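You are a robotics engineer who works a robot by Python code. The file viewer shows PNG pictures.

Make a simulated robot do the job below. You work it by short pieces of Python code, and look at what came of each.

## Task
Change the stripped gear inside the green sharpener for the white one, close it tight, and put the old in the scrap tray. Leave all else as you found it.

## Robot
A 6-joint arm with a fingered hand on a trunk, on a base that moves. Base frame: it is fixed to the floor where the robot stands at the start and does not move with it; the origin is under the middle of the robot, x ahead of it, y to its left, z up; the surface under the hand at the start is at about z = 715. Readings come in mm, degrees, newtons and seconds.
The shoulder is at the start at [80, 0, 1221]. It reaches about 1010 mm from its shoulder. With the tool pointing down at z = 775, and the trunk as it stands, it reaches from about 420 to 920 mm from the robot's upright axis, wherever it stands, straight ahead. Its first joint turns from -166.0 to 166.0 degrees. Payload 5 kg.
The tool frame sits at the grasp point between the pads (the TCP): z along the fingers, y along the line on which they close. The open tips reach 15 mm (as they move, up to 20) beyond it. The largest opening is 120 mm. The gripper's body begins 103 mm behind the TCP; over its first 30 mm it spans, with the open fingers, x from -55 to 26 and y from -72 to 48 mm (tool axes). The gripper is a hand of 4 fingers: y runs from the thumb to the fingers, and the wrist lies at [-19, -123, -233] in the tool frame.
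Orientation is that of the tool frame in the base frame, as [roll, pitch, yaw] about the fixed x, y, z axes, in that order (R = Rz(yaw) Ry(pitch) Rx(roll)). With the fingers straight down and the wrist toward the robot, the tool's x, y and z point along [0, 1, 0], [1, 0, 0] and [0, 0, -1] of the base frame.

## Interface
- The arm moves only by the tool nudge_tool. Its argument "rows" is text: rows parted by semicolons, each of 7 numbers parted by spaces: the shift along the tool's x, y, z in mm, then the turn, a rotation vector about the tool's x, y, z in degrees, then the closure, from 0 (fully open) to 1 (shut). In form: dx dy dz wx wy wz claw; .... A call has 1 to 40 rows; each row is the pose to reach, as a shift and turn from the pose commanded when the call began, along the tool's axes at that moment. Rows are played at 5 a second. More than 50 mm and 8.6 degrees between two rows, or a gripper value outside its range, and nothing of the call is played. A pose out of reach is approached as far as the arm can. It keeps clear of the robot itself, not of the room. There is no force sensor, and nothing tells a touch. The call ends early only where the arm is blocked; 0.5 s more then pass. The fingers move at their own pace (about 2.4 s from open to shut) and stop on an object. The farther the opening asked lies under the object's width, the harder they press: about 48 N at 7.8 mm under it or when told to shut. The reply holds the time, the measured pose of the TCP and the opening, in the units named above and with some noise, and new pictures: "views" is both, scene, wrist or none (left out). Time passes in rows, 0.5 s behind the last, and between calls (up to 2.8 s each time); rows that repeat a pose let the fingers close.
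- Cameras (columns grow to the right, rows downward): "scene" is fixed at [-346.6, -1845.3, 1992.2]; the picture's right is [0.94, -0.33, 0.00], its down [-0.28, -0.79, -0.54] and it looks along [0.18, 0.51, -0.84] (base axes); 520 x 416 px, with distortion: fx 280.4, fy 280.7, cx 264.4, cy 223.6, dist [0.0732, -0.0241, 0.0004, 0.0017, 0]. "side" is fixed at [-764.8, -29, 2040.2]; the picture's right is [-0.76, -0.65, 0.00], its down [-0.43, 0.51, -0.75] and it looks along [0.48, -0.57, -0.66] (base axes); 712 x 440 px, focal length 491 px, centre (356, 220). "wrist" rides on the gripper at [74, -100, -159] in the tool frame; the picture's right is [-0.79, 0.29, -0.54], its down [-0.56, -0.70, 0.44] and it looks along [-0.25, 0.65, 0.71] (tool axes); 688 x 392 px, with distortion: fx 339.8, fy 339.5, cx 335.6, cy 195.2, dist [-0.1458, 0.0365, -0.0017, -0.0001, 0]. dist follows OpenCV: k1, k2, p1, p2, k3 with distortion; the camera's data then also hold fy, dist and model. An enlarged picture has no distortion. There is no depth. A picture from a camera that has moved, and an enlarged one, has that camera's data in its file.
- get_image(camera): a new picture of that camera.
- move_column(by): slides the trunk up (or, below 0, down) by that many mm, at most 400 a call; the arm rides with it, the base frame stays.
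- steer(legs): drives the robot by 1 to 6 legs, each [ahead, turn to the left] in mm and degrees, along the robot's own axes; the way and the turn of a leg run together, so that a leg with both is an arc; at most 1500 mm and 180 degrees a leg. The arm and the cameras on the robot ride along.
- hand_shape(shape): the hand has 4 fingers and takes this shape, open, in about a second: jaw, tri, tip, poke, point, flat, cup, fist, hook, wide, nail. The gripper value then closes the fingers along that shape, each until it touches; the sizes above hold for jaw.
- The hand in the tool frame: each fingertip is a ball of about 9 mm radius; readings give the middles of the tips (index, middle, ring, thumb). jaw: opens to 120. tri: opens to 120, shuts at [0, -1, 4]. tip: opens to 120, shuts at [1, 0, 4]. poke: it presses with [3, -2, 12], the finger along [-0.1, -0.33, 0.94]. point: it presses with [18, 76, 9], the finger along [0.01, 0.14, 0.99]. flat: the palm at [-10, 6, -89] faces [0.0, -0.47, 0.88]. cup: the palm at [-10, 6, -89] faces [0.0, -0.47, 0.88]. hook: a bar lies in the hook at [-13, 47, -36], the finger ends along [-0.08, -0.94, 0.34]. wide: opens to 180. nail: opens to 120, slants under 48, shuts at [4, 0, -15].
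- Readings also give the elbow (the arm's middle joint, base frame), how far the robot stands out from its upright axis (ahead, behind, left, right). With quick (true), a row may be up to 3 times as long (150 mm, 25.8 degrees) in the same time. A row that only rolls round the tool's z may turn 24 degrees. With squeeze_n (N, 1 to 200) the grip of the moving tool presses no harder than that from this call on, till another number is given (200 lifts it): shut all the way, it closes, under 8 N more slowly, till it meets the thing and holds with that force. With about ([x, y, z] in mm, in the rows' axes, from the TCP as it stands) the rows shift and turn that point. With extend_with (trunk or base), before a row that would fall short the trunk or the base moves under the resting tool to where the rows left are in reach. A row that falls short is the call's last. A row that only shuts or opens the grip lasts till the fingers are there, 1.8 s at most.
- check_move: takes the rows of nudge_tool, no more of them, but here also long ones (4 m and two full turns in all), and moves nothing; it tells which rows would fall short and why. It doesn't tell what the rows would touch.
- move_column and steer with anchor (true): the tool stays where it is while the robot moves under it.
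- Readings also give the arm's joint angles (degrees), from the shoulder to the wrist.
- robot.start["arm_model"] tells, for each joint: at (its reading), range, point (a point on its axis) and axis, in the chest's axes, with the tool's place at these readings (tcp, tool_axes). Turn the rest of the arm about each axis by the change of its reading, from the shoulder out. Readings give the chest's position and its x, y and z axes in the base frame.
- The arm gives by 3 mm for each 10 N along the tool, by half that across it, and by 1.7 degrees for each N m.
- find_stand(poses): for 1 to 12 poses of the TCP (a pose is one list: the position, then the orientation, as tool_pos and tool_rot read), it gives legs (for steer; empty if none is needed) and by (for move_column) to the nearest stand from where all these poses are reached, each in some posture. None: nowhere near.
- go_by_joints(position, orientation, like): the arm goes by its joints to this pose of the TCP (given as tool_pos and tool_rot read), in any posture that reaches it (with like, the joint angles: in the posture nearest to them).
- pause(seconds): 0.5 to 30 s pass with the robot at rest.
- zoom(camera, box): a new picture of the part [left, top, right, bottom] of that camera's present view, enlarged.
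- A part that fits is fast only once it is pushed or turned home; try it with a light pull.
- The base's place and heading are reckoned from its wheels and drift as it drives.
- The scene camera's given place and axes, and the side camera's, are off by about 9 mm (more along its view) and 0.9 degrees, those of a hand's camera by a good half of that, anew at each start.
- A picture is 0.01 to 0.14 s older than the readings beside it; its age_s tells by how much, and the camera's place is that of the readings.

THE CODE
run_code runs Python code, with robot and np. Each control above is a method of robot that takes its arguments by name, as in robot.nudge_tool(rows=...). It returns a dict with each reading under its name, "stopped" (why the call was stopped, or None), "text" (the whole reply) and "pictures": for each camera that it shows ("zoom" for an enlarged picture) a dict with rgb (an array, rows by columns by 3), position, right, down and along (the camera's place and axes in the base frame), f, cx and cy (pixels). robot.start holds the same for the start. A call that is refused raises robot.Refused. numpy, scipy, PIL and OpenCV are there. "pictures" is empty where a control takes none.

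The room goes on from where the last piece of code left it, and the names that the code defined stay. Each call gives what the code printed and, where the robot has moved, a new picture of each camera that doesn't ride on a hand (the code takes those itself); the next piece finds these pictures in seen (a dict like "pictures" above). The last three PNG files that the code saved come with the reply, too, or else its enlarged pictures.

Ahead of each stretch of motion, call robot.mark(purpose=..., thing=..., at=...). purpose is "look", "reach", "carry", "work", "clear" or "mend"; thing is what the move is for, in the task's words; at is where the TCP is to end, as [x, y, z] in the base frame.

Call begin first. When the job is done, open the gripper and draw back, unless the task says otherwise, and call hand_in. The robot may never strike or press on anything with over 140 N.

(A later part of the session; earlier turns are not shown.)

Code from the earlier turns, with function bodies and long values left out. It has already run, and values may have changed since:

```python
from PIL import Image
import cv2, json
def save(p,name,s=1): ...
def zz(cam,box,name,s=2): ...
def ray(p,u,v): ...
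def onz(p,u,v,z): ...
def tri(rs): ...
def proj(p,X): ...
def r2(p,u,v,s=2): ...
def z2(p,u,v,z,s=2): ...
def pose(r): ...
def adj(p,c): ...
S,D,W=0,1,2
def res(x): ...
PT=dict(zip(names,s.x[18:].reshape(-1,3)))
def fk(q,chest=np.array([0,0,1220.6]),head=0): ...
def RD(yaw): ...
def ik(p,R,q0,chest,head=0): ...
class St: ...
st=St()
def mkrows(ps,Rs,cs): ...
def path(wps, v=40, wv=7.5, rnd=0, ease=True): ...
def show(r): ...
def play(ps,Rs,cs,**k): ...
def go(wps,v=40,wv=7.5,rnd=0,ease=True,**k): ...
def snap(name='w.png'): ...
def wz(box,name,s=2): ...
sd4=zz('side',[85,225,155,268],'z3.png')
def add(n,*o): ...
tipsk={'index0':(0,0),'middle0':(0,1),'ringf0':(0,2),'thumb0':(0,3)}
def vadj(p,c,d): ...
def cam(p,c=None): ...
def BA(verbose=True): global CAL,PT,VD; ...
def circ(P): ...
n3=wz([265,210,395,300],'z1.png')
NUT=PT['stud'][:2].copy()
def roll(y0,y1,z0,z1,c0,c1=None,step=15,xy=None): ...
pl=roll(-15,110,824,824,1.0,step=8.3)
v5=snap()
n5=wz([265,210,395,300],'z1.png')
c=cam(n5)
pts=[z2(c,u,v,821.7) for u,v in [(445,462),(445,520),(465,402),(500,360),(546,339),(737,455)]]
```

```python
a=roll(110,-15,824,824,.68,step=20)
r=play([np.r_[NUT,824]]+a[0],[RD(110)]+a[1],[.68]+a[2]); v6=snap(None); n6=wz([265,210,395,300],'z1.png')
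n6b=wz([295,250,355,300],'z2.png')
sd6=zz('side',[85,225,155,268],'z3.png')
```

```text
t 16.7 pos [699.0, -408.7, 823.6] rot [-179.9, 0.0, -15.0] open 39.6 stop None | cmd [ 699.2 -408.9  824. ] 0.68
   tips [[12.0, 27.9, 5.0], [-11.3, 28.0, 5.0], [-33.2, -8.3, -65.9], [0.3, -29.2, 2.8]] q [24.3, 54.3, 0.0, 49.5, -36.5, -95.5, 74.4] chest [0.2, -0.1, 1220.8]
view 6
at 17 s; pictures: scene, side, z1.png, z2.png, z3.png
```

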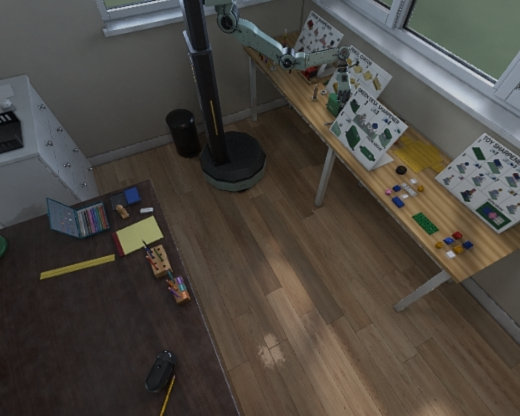

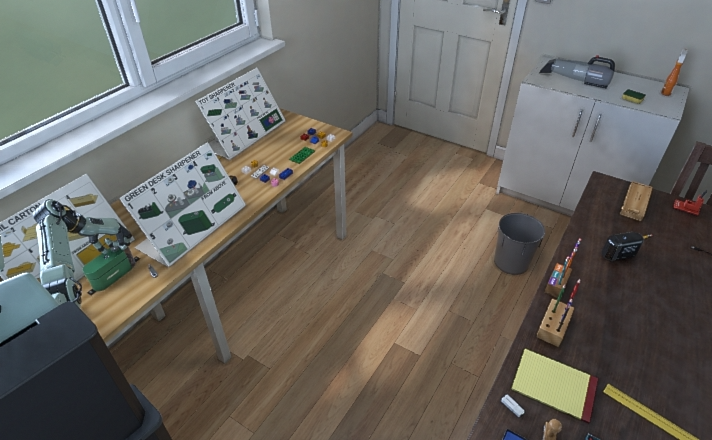

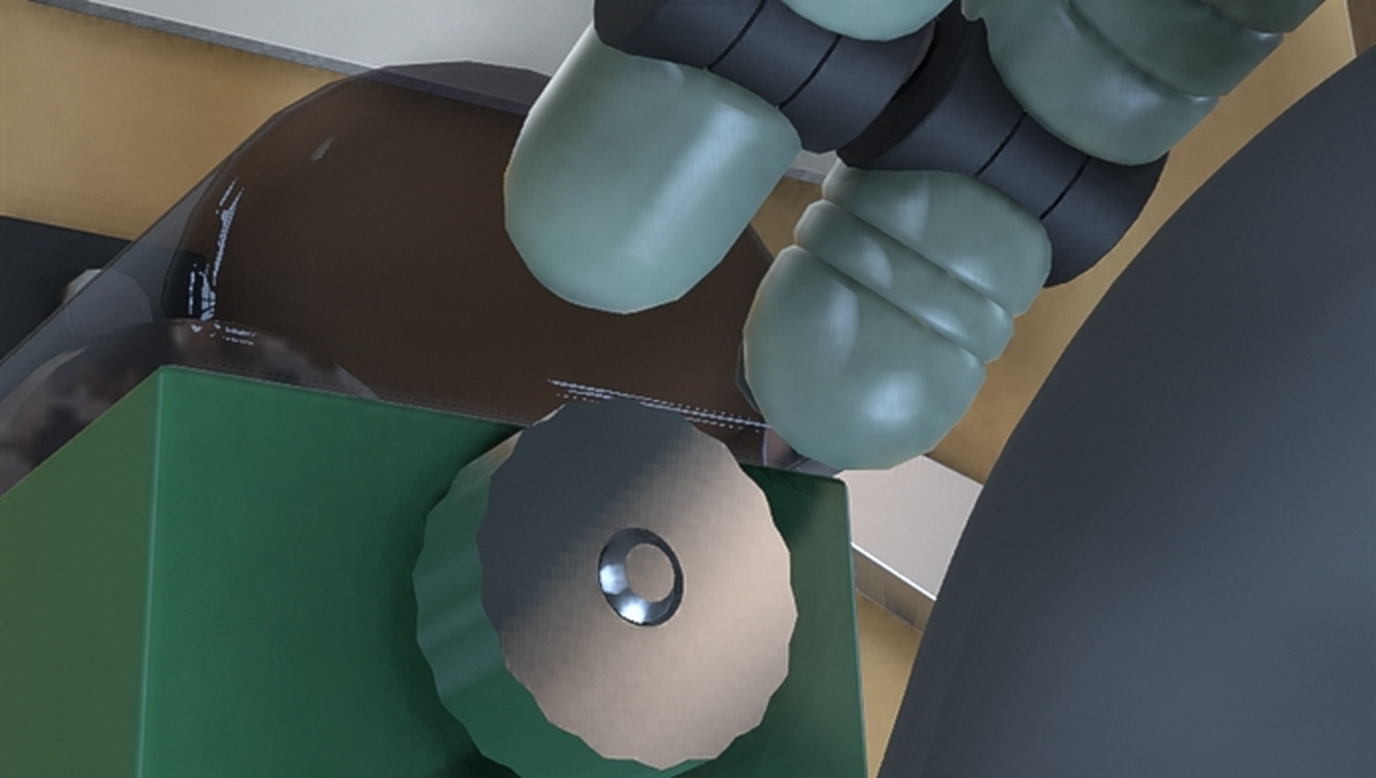

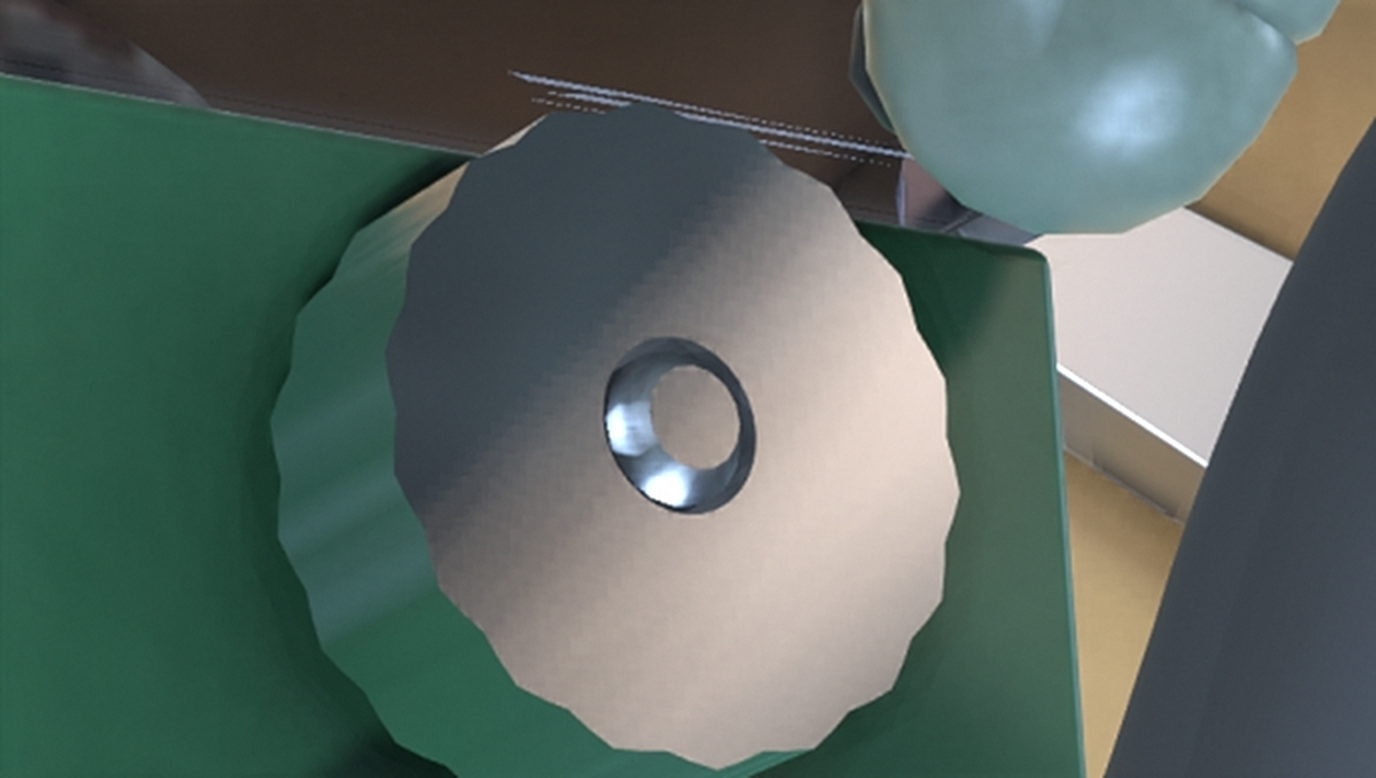

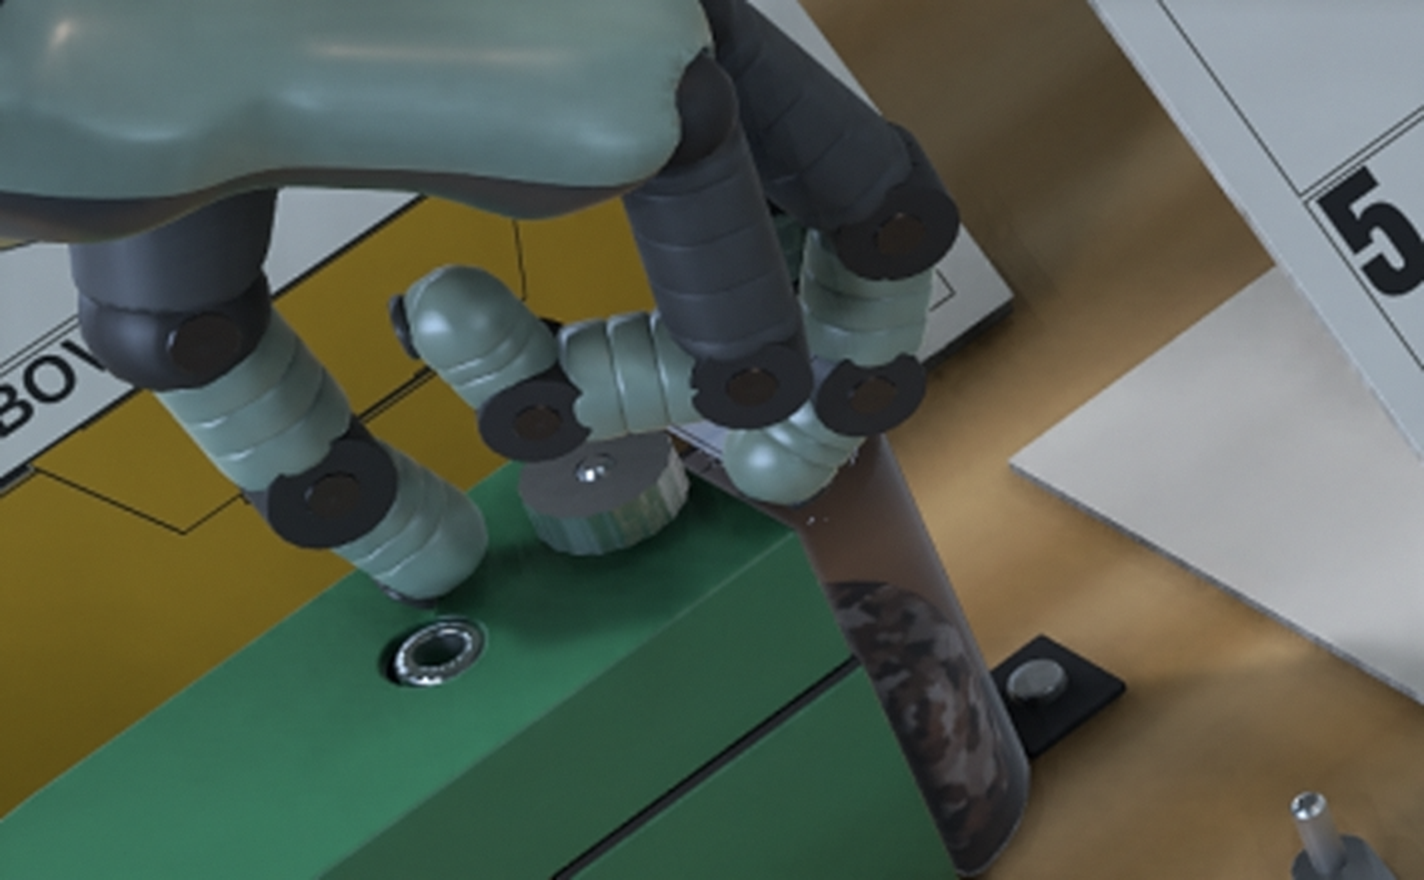

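```python
def crop(p,box,s): return cv2.resize(p['rgb'][box[1]:box[3],box[0]:box[2]].astype(np.uint8),None,fx=s,fy=s,interpolation=cv2.INTER_CUBIC)
A=crop(sd4,(250,200,360,290),6);B=crop(sd6,(250,200,360,290),6)
Image.fromarray(np.hstack([A,B])).save('z1.png')
A=crop(n3,(280,245,370,335),8);B=crop(n6,(276,245,366,335),8)
Image.fromarray(np.hstack([A,B])).save('z2.png')
def shift(a,b,box,mask=None):
    a=cv2.cvtColor(a['rgb'].astype(np.uint8),cv2.COLOR_RGB2GRAY).astype(np.float32);b=cv2.cvtColor(b['rgb'].astype(np.uint8),cv2.COLOR_RGB2GRAY).astype(np.float32)
    t=a[box[1]:box[3],box[0]:box[2]];M=np.array([[1,0,box[0]],[0,1,box[1]]],np.float32)
    cc,M=cv2.findTransformECC(t,b,M,cv2.MOTION_TRANSLATION,(3,200,1e-6),None,3)
    return np.round(M[:,2]-box[:2],2).tolist(),round(cc,3)
print('nut low edge',shift(sd4,sd6,(262,250,335,285)),'screw',shift(sd4,sd6,(500,315,570,375)),'stud',shift(sd4,sd6,(285,230,310,245)))
print(proj(cam(sd4),[[699.6,-409,820],[699.6,-409,821]]).round(2).tolist())
```

```text
nut low edge ([-0.1, -0.21], 0.785) screw ([0.05, -0.0], 0.999) stud ([-0.06, -0.1], 0.985)
[[300.63, 239.27], [299.68, 237.23]]
at 17 s; pictures: z1.png, z2.png
```

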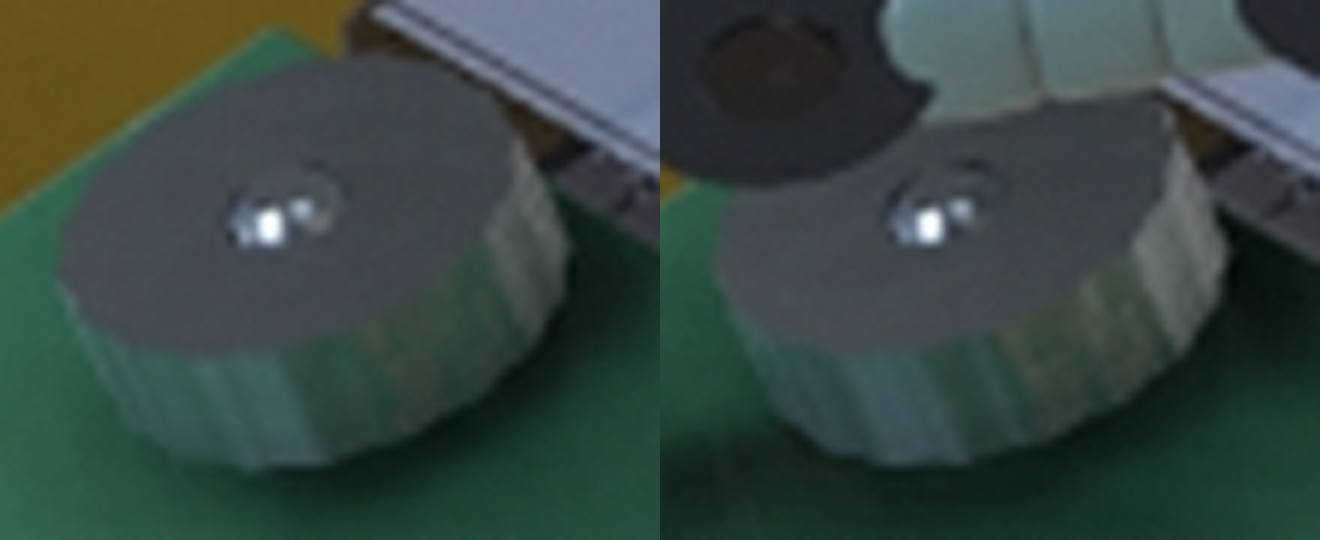

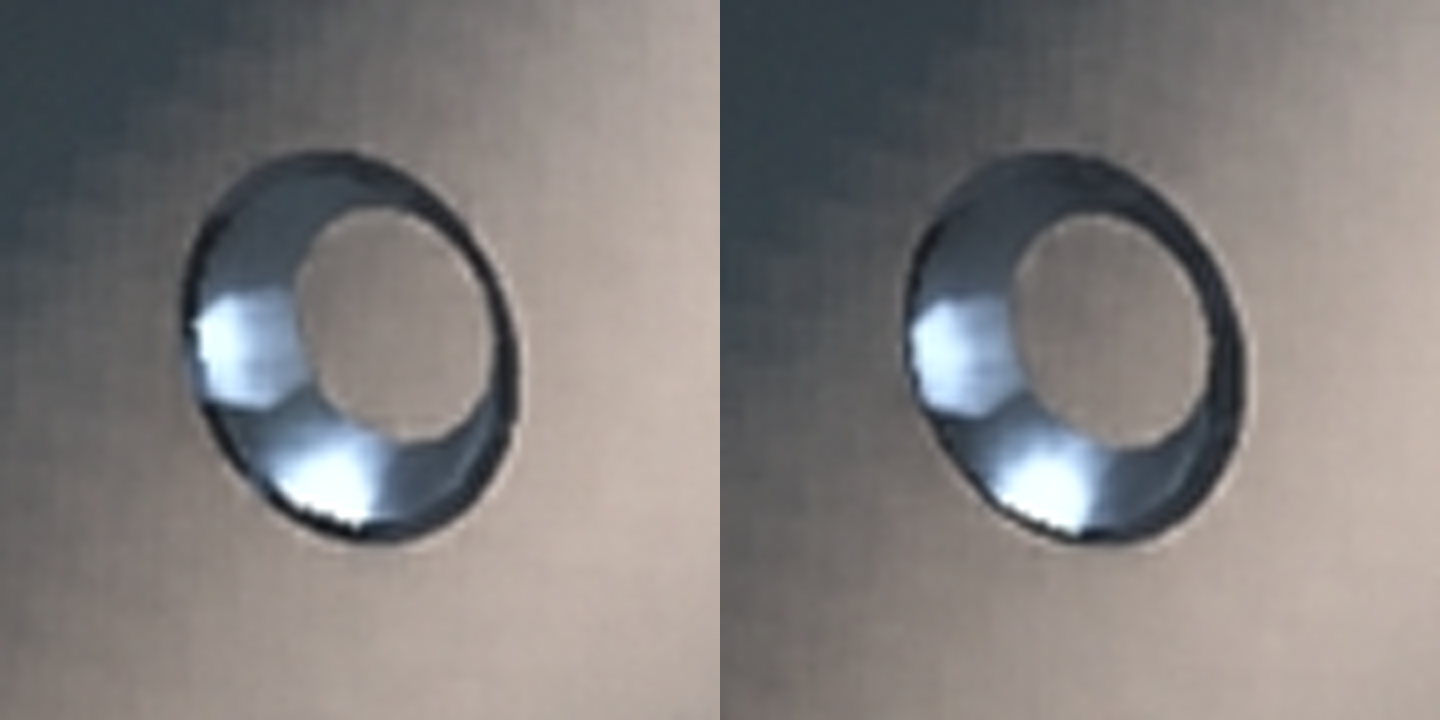

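```python
NUT=np.array([699.6,-408.9])
def cat(*ls): return [sum((list(l[k]) for l in ls),[]) for k in range(3)]
def one(y,z,c,xy=None): return [np.r_[NUT if xy is None else xy,z]],[RD(y)],[c]
r=play(*cat(one(-15,824,1.),roll(-15,120,824,824.4,1.,step=14)),squeeze_n=15); v7=snap(None); n7=wz([265,210,395,300],'z1.png')
b=zz('scene',[290,55,370,119],'z2.png')
```

```text
t 20.8 pos [698.9, -408.3, 825.6] rot [179.7, 0.3, 120.2] open 16.5 stop None | cmd [ 699.6 -408.9  824.4] 1.0
   tips [[10.8, 15.4, 3.9], [-10.3, 14.2, 4.0], [-33.5, -4.7, -77.7], [-0.8, -18.6, 3.8]] q [43.0, 59.9, 0.0, 37.8, 35.4, -86.0, -72.2] chest [-0.1, -0.0, 1220.9]
view 7
at 21 s; pictures: scene, side, z1.png, z2.png
```

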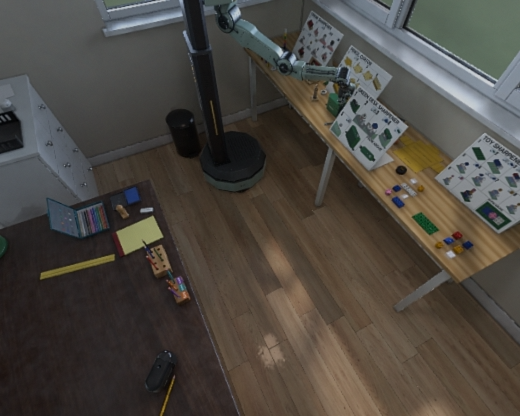

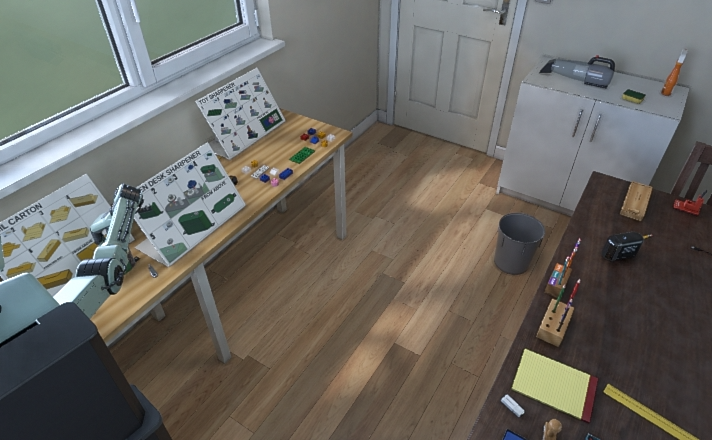

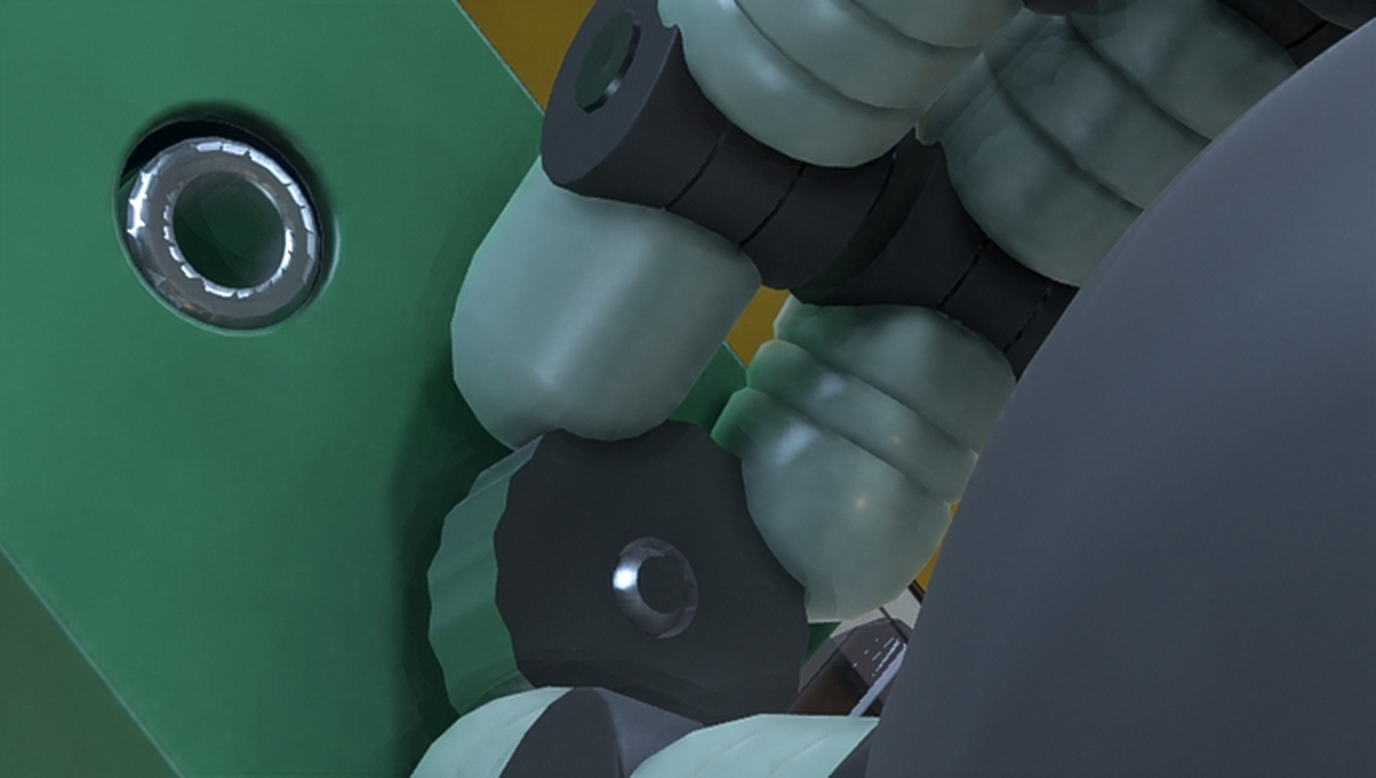

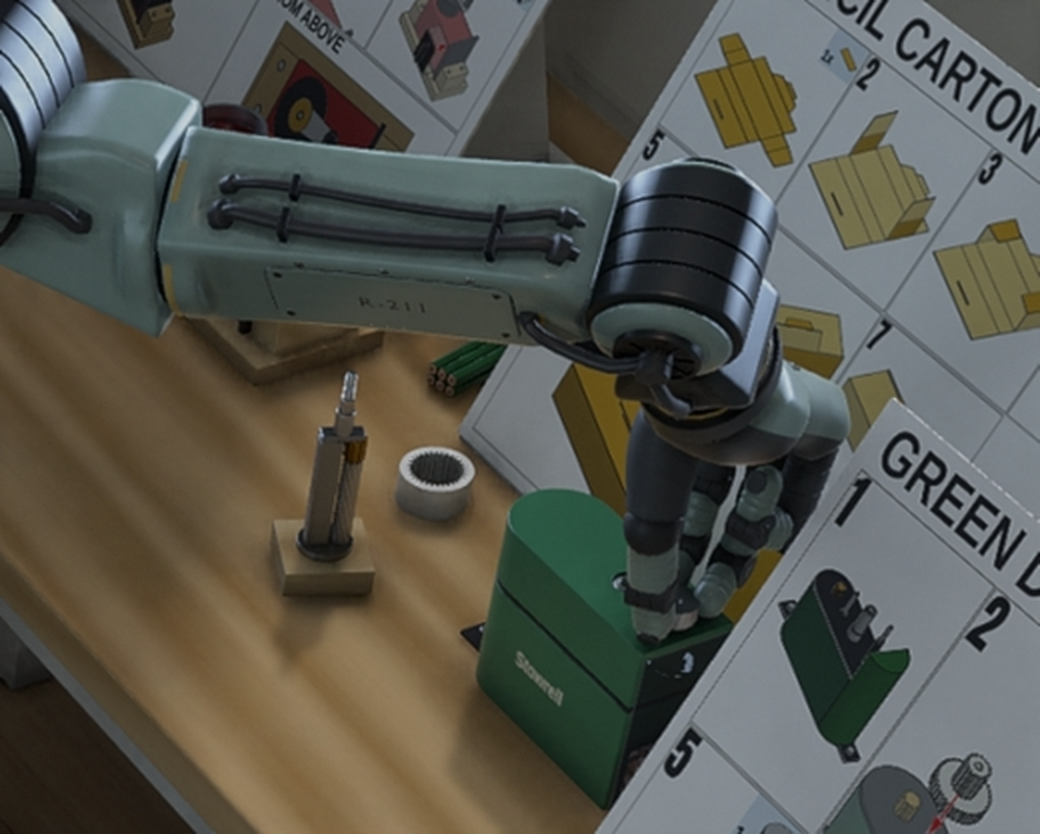

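```python
def back(y0,y1,z0,z1,c=.70):
    return play(*cat(one(y0,z0,c),roll(y0,y1,z0,z1,c,step=22)))
def fwd(y0,y1,z0,z1,sq=15,step=16):
    return play(*cat(one(y0,z0,1.),roll(y0,y1,z0,z1,1.,step=step)),squeeze_n=sq)
e7=wz([295,250,355,300],None)
r=back(120,-15,824.4,824.2); snap(None); b8=wz([295,250,355,300],None)
r=fwd(-15,120,824.2,826); snap(None); e8=wz([295,250,355,300],None)
def tile(ps,box,s,name): Image.fromarray(np.hstack([crop(p,box,s) for p in ps])).save(name)
tile([n6b,b8],(180,40,500,392),2,'z1.png'); tile([e7,e8],(180,40,500,392),2,'z2.png')
```

```text
t 24.4 pos [699.0, -408.5, 825.6] rot [-179.8, -0.1, -15.1] open 37.7 stop None | cmd [ 699.6 -408.9  824.2] 0.7
   tips [[11.0, 26.7, 5.1], [-10.6, 26.7, 5.0], [-33.0, -7.5, -66.2], [0.9, -27.7, 3.2]] q [24.3, 54.5, 0.0, 49.1, -36.4, -95.3, 74.7] chest [0.2, -0.1, 1220.9]
view 8
t 27.9 pos [699.6, -409.3, 825.1] rot [179.7, 0.4, 120.2] open 16.1 stop None | cmd [ 699.6 -408.9  826. ] 1.0
   tips [[11.0, 14.6, 4.5], [-10.8, 14.4, 3.2], [-33.2, -5.2, -77.6], [0.7, -19.9, 3.1]] q [43.0, 59.9, 0.0, 38.0, 35.3, -86.0, -72.0] chest [0.1, -0.2, 1220.9]
view 9
at 28 s; pictures: scene, side, z1.png, z2.png
```

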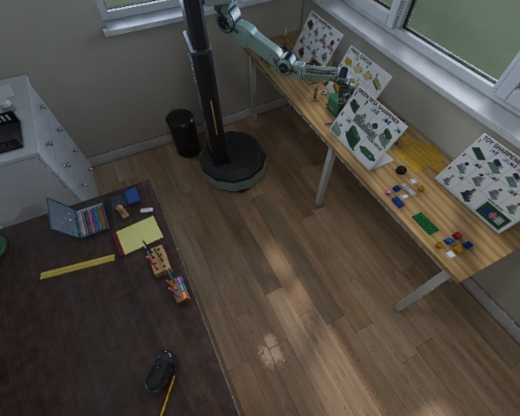

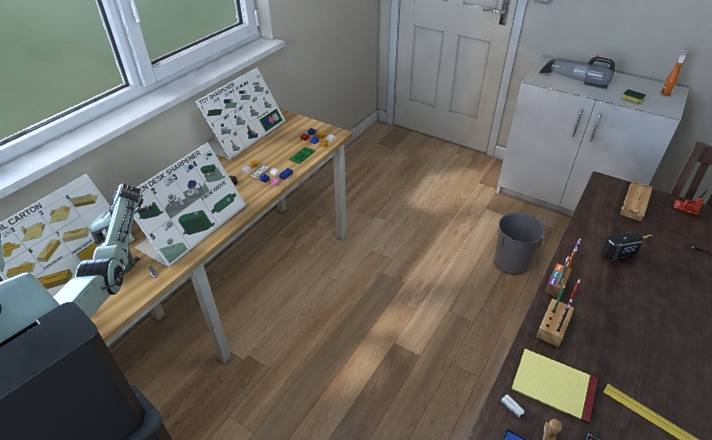

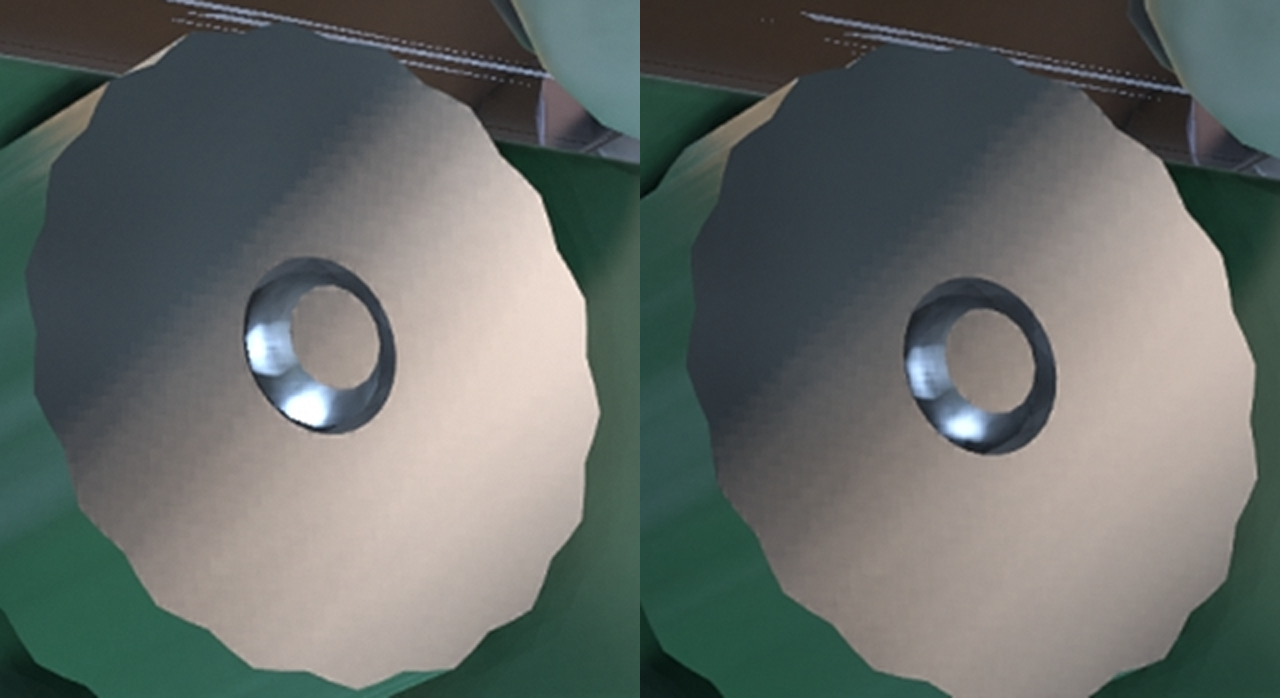

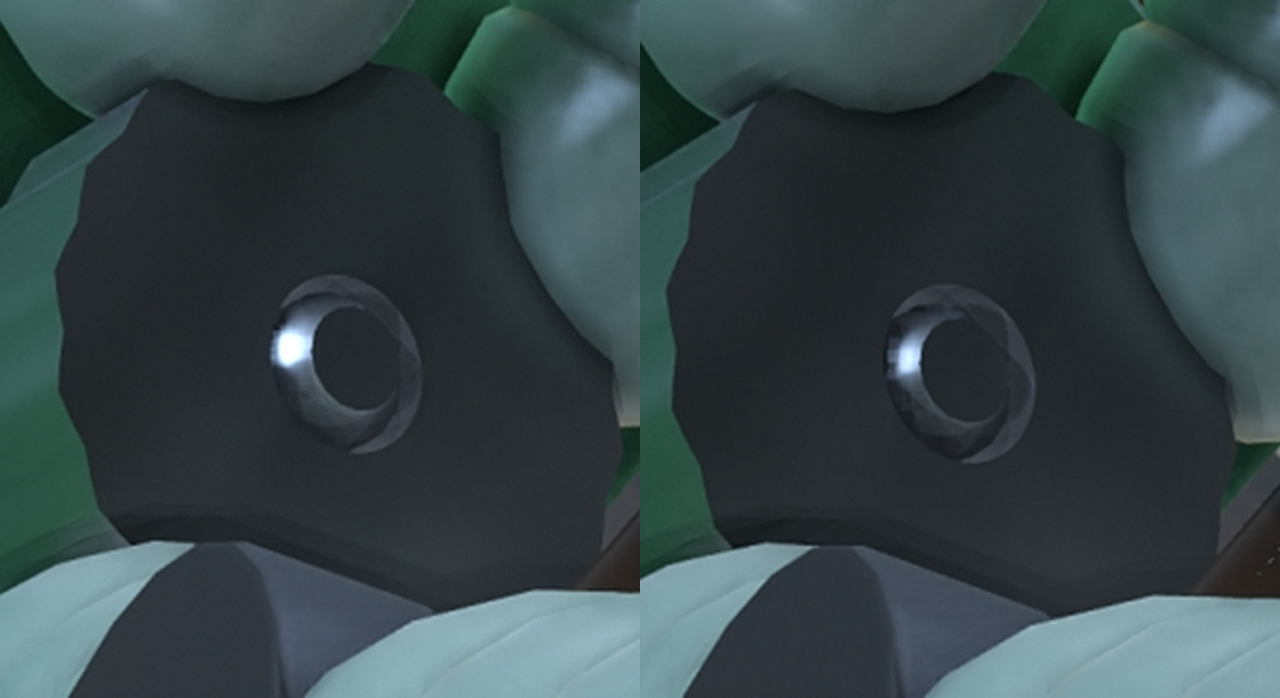

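```python
E=[e7,e8]; zs=824.5
def stroke():
    global zs
    back(120,-15,st.p[2],zs); snap(None)
    fwd(-15,120,zs,zs+2.2); snap(None); E.append(wz([295,250,355,300],None)); zs+=.35
    tile(E[-3:],(200,60,480,392),1.6,'z2.png')
stroke()
```

```text
t 31.5 pos [699.6, -407.4, 823.8] rot [-179.9, -0.1, -15.0] open 36.2 stop None | cmd [ 699.6 -408.9  824.5] 0.7
   tips [[11.2, 27.0, 4.5], [-10.6, 27.3, 4.5], [-32.9, -9.5, -66.1], [0.4, -28.8, 3.5]] q [24.3, 54.6, 0.0, 48.9, -36.5, -95.3, 74.7] chest [0.0, -0.1, 1220.9]
view 10
t 35.0 pos [700.7, -410.6, 825.3] rot [-179.9, 0.1, 120.2] open 15.5 stop None | cmd [ 699.6 -408.9  826.7] 1.0
   tips [[11.4, 15.3, 3.9], [-12.0, 14.3, 3.9], [-33.0, -4.1, -78.0], [0.9, -18.4, 2.9]] q [43.0, 60.3, 0.0, 37.3, 35.1, -86.0, -72.1] chest [0.4, -0.3, 1220.9]
view 11
at 35 s; pictures: scene, side, z2.png
```

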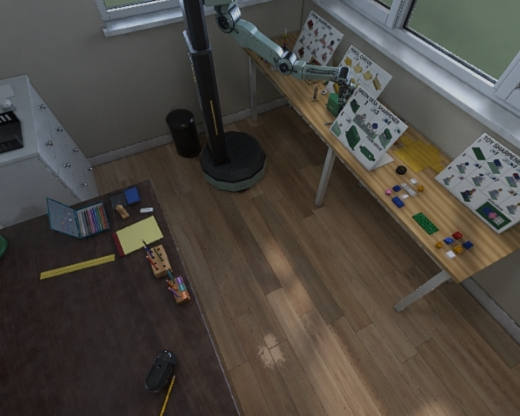

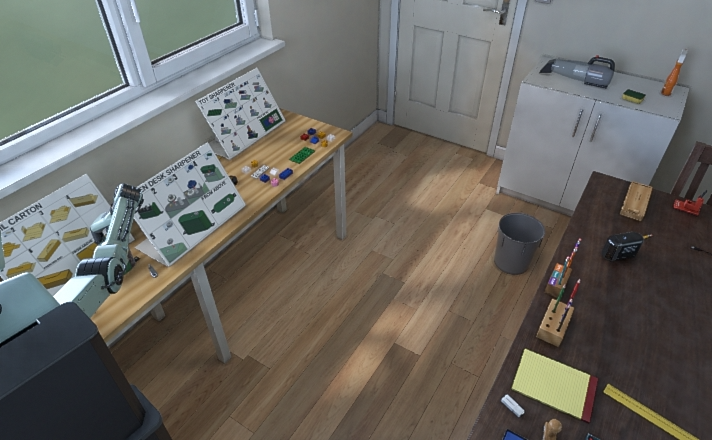

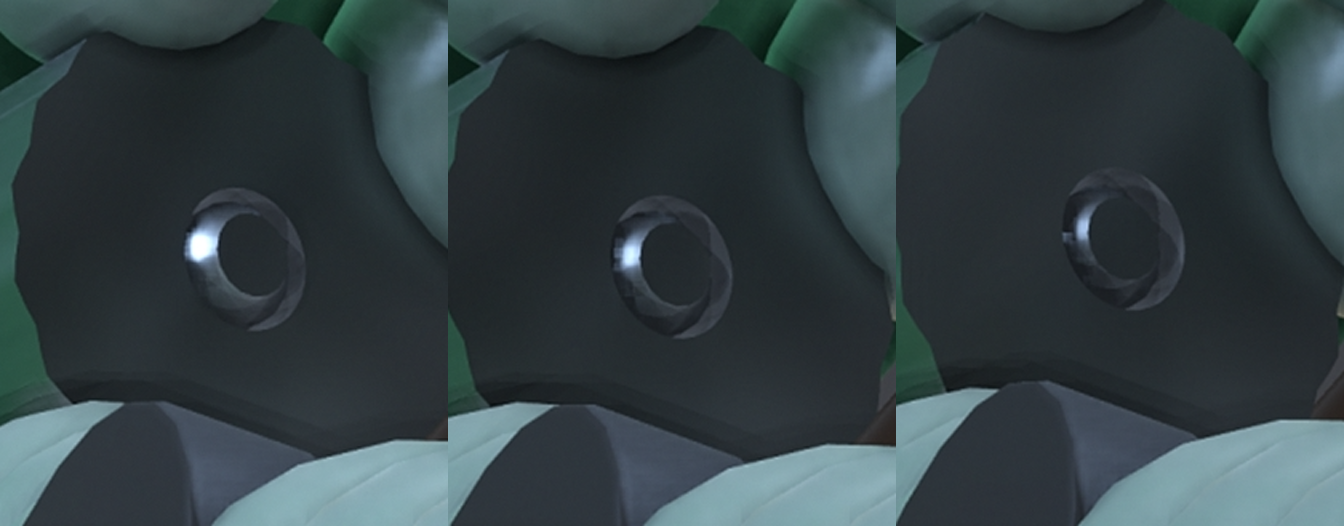

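```python
stroke()
```

```text
t 38.6 pos [698.9, -408.6, 824.3] rot [-179.9, -0.1, -15.1] open 36.9 stop None | cmd [ 699.6 -408.9  824.9] 0.7
   tips [[10.4, 26.0, 5.0], [-11.4, 27.0, 3.7], [-33.0, -8.3, -65.8], [-0.1, -28.4, 2.5]] q [24.3, 54.5, 0.0, 49.0, -36.5, -95.3, 74.7] chest [0.2, -0.2, 1220.9]
view 12
t 42.6 pos [699.6, -408.0, 825.1] rot [179.7, 0.0, 119.9] open 17.7 stop None | cmd [ 699.6 -408.9  827.1] 1.0
   tips [[11.6, 15.8, 4.1], [-12.4, 15.0, 4.1], [-33.7, -5.3, -78.6], [1.1, -19.2, 3.0]] q [43.1, 59.9, 0.0, 37.9, 35.5, -86.2, -71.7] chest [0.5, -0.3, 1220.8]
view 13
at 43 s; pictures: scene, side, z2.png
```

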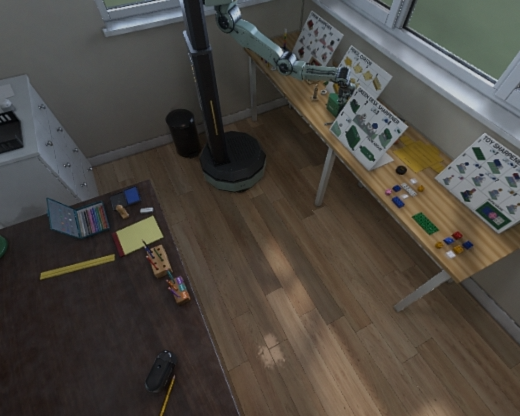

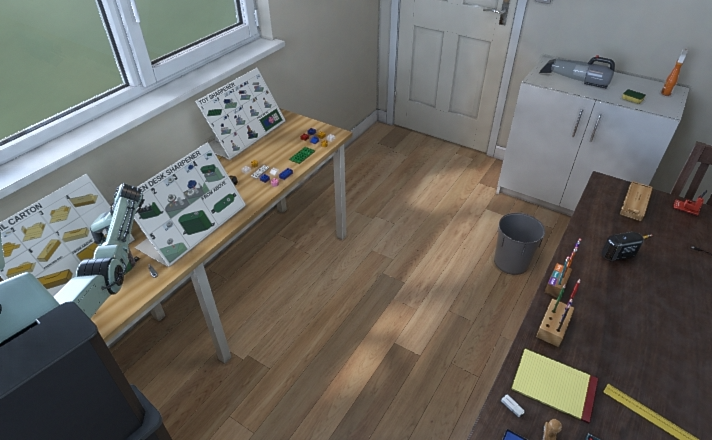

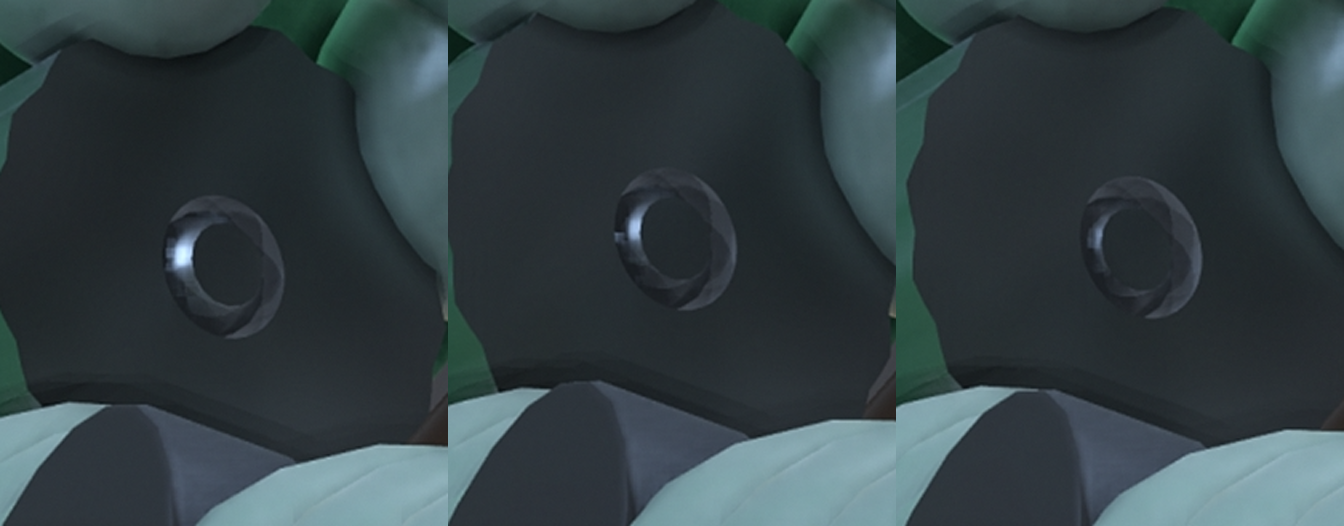

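```python
stroke()
```

```text
t 46.2 pos [700.1, -409.0, 824.2] rot [-179.8, -0.1, -15.1] open 38.0 stop None | cmd [ 699.6 -408.9  825.2] 0.7
   tips [[11.2, 26.3, 4.3], [-12.5, 26.0, 4.8], [-32.3, -9.2, -64.9], [0.4, -28.5, 3.3]] q [24.3, 54.5, 0.0, 49.1, -36.5, -95.4, 74.5] chest [0.1, -0.0, 1220.9]
view 14
t 49.7 pos [699.3, -409.1, 827.0] rot [-179.8, -0.1, 120.1] open 18.4 stop None | cmd [ 699.6 -408.9  827.4] 1.0
   tips [[11.4, 16.1, 3.6], [-12.1, 14.9, 3.8], [-34.3, -6.0, -77.3], [0.0, -19.2, 1.7]] q [43.0, 60.4, 0.0, 37.2, 35.1, -86.1, -71.7] chest [0.6, -0.4, 1220.9]
view 15
at 50 s; pictures: scene, side, z2.png
```

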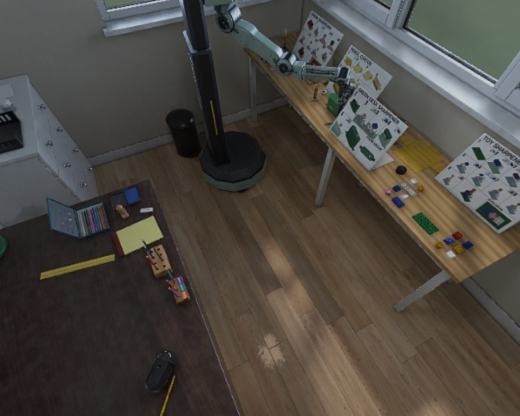

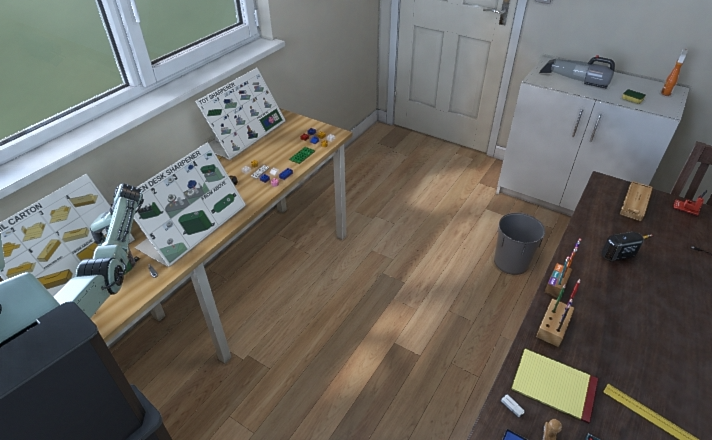

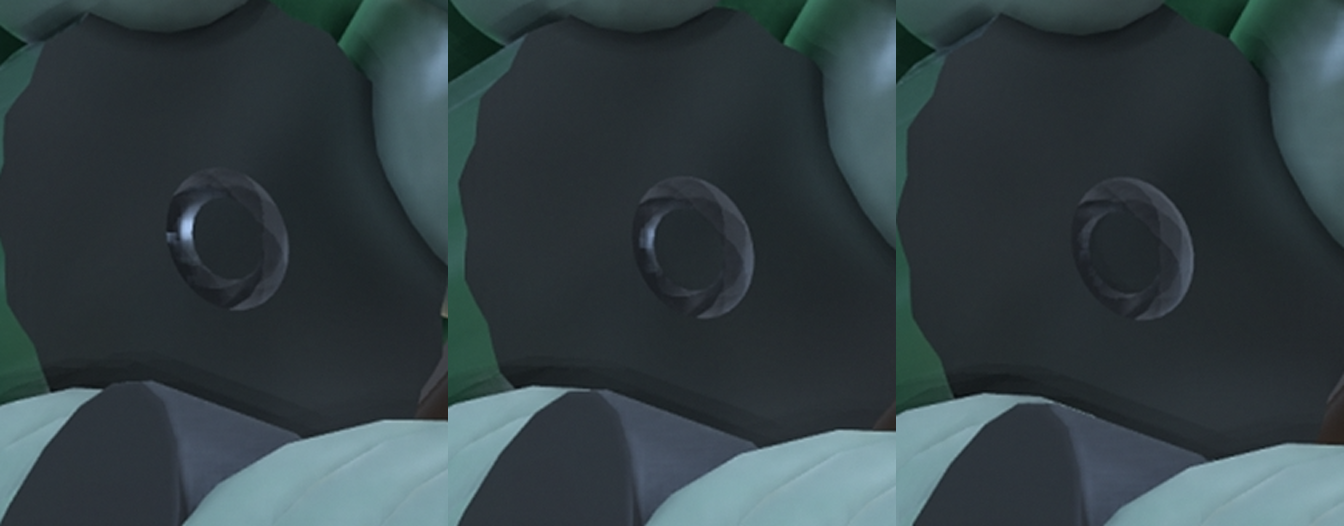

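```python
stroke()
```

```text
t 53.3 pos [699.3, -408.8, 826.9] rot [-179.9, 0.0, -15.2] open 37.3 stop None | cmd [ 699.6 -408.9  825.6] 0.7
   tips [[11.6, 27.0, 4.5], [-11.2, 27.8, 5.0], [-34.0, -7.5, -64.6], [0.7, -28.6, 3.6]] q [24.3, 54.7, 0.0, 48.9, -36.5, -95.4, 74.6] chest [0.2, -0.1, 1220.9]
view 16
t 56.5 pos [700.0, -409.2, 825.4] rot [179.9, 0.2, 120.3] open 15.8 stop None | cmd [ 699.6 -408.9  827.8] 1.0
   tips [[12.8, 14.4, 3.4], [-11.5, 15.0, 4.2], [-33.4, -4.8, -78.1], [0.9, -18.9, 3.0]] q [43.0, 59.8, 0.0, 38.4, 35.3, -86.4, -71.7] chest [-0.1, -0.8, 1220.2]
view 17
at 57 s; pictures: scene, side, z2.png
```

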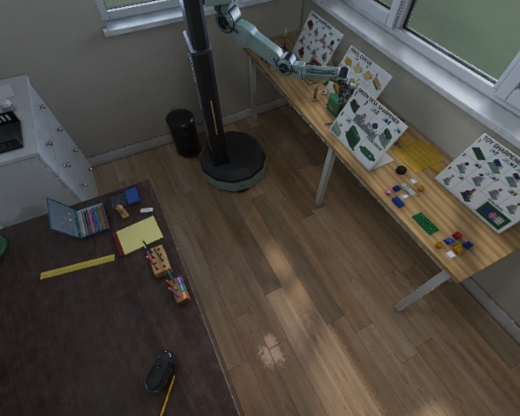

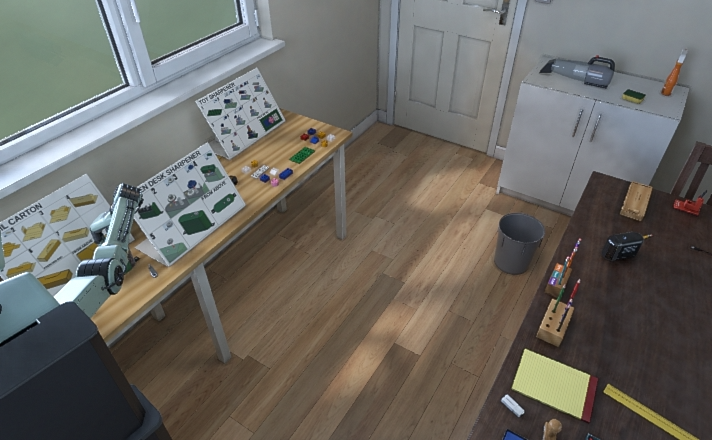

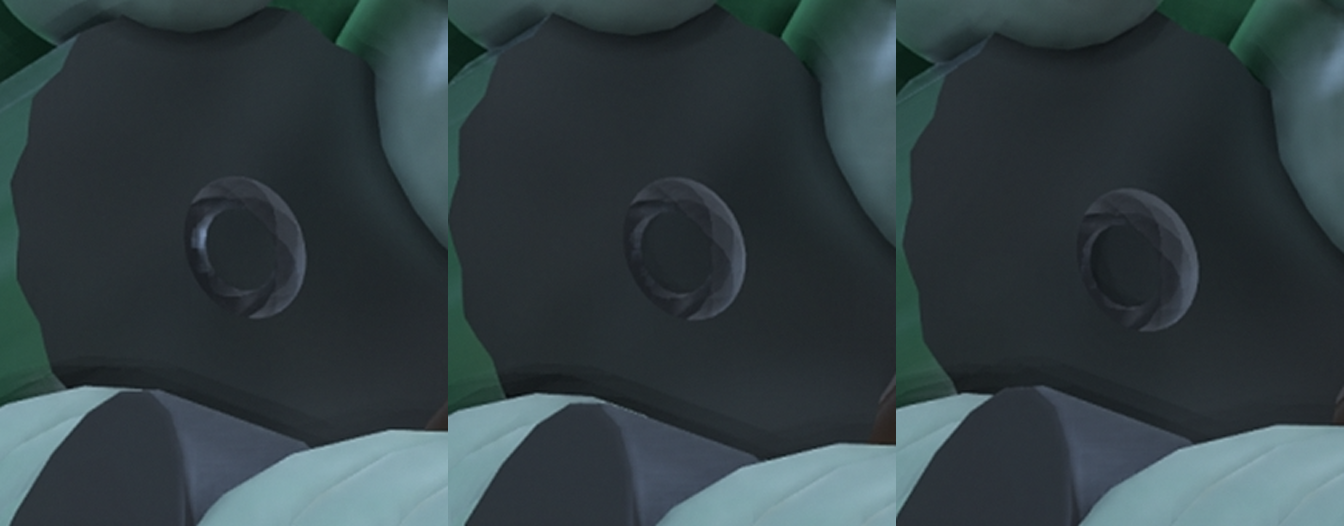

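```python
stroke()
```

```text
t 60.2 pos [698.6, -410.2, 825.9] rot [179.7, -0.1, -14.9] open 36.3 stop None | cmd [ 699.6 -408.9  825.9] 0.7
   tips [[12.4, 26.6, 3.9], [-11.0, 27.6, 5.3], [-33.6, -7.8, -66.0], [0.6, -27.7, 4.4]] q [24.2, 54.5, 0.0, 49.1, -36.9, -95.3, 74.6] chest [-0.2, -0.2, 1221.2]
view 18
t 63.6 pos [700.6, -408.9, 827.5] rot [-180.0, -0.2, 120.1] open 14.8 stop None | cmd [ 699.6 -408.9  828.1] 1.0
   tips [[11.7, 13.9, 4.9], [-11.9, 13.7, 5.7], [-33.2, -5.0, -78.6], [0.0, -19.9, 2.4]] q [42.9, 60.4, 0.0, 37.2, 35.2, -86.2, -71.8] chest [-0.2, -0.3, 1221.2]
view 19
at 64 s; pictures: scene, side, z2.png
```

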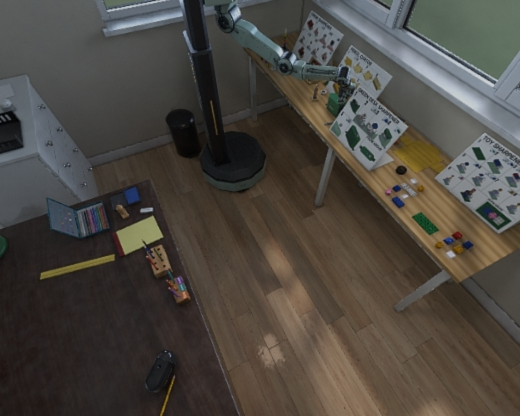

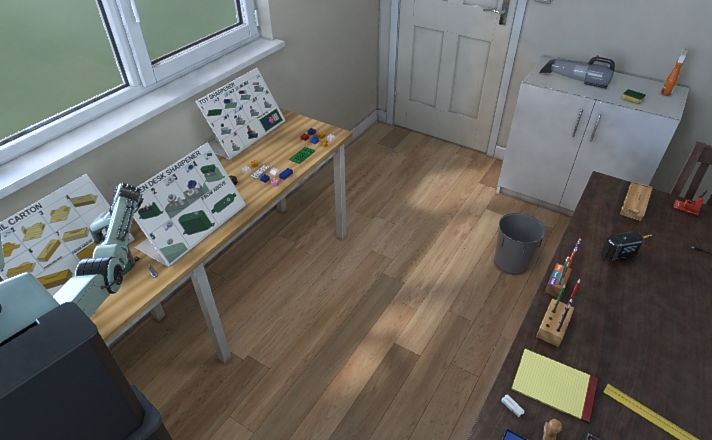

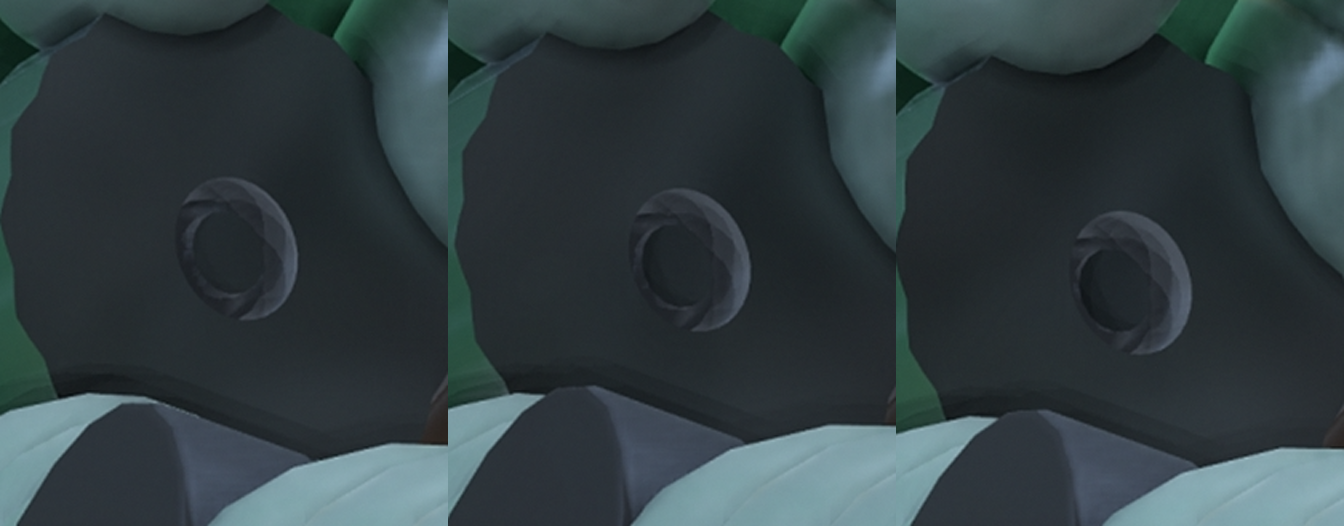

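```python
zs-=.4
def stroke():
    global zs
    back(120,-24,st.p[2],zs); snap(None)
    fwd(-24,120,zs,zs+2.2); snap(None); E.append(wz([295,250,355,300],None)); zs+=.38
    tile(E[-3:],(200,60,480,392),1.6,'z2.png')
stroke()
```

```text
t 67.4 pos [699.9, -409.2, 827.0] rot [179.9, -0.3, -24.0] open 36.8 stop None | cmd [ 699.6 -408.9  825.9] 0.7
   tips [[10.6, 26.5, 2.7], [-11.0, 26.4, 4.3], [-33.0, -9.0, -66.4], [0.4, -29.3, 4.7]] q [23.9, 59.5, 0.0, 39.0, -37.3, -96.5, 85.2] chest [-0.3, -0.3, 1221.2]
view 20
t 71.0 pos [699.8, -407.8, 827.1] rot [179.8, 0.1, 120.1] open 15.9 stop None | cmd [ 699.6 -408.9  828.1] 1.0
   tips [[10.7, 15.2, 3.7], [-11.0, 13.6, 4.1], [-33.2, -5.1, -78.3], [0.2, -19.7, 3.5]] q [43.0, 60.1, 0.0, 37.8, 35.4, -86.2, -71.8] chest [-0.2, -0.3, 1221.2]
view 21
at 71 s; pictures: scene, side, z2.png
```

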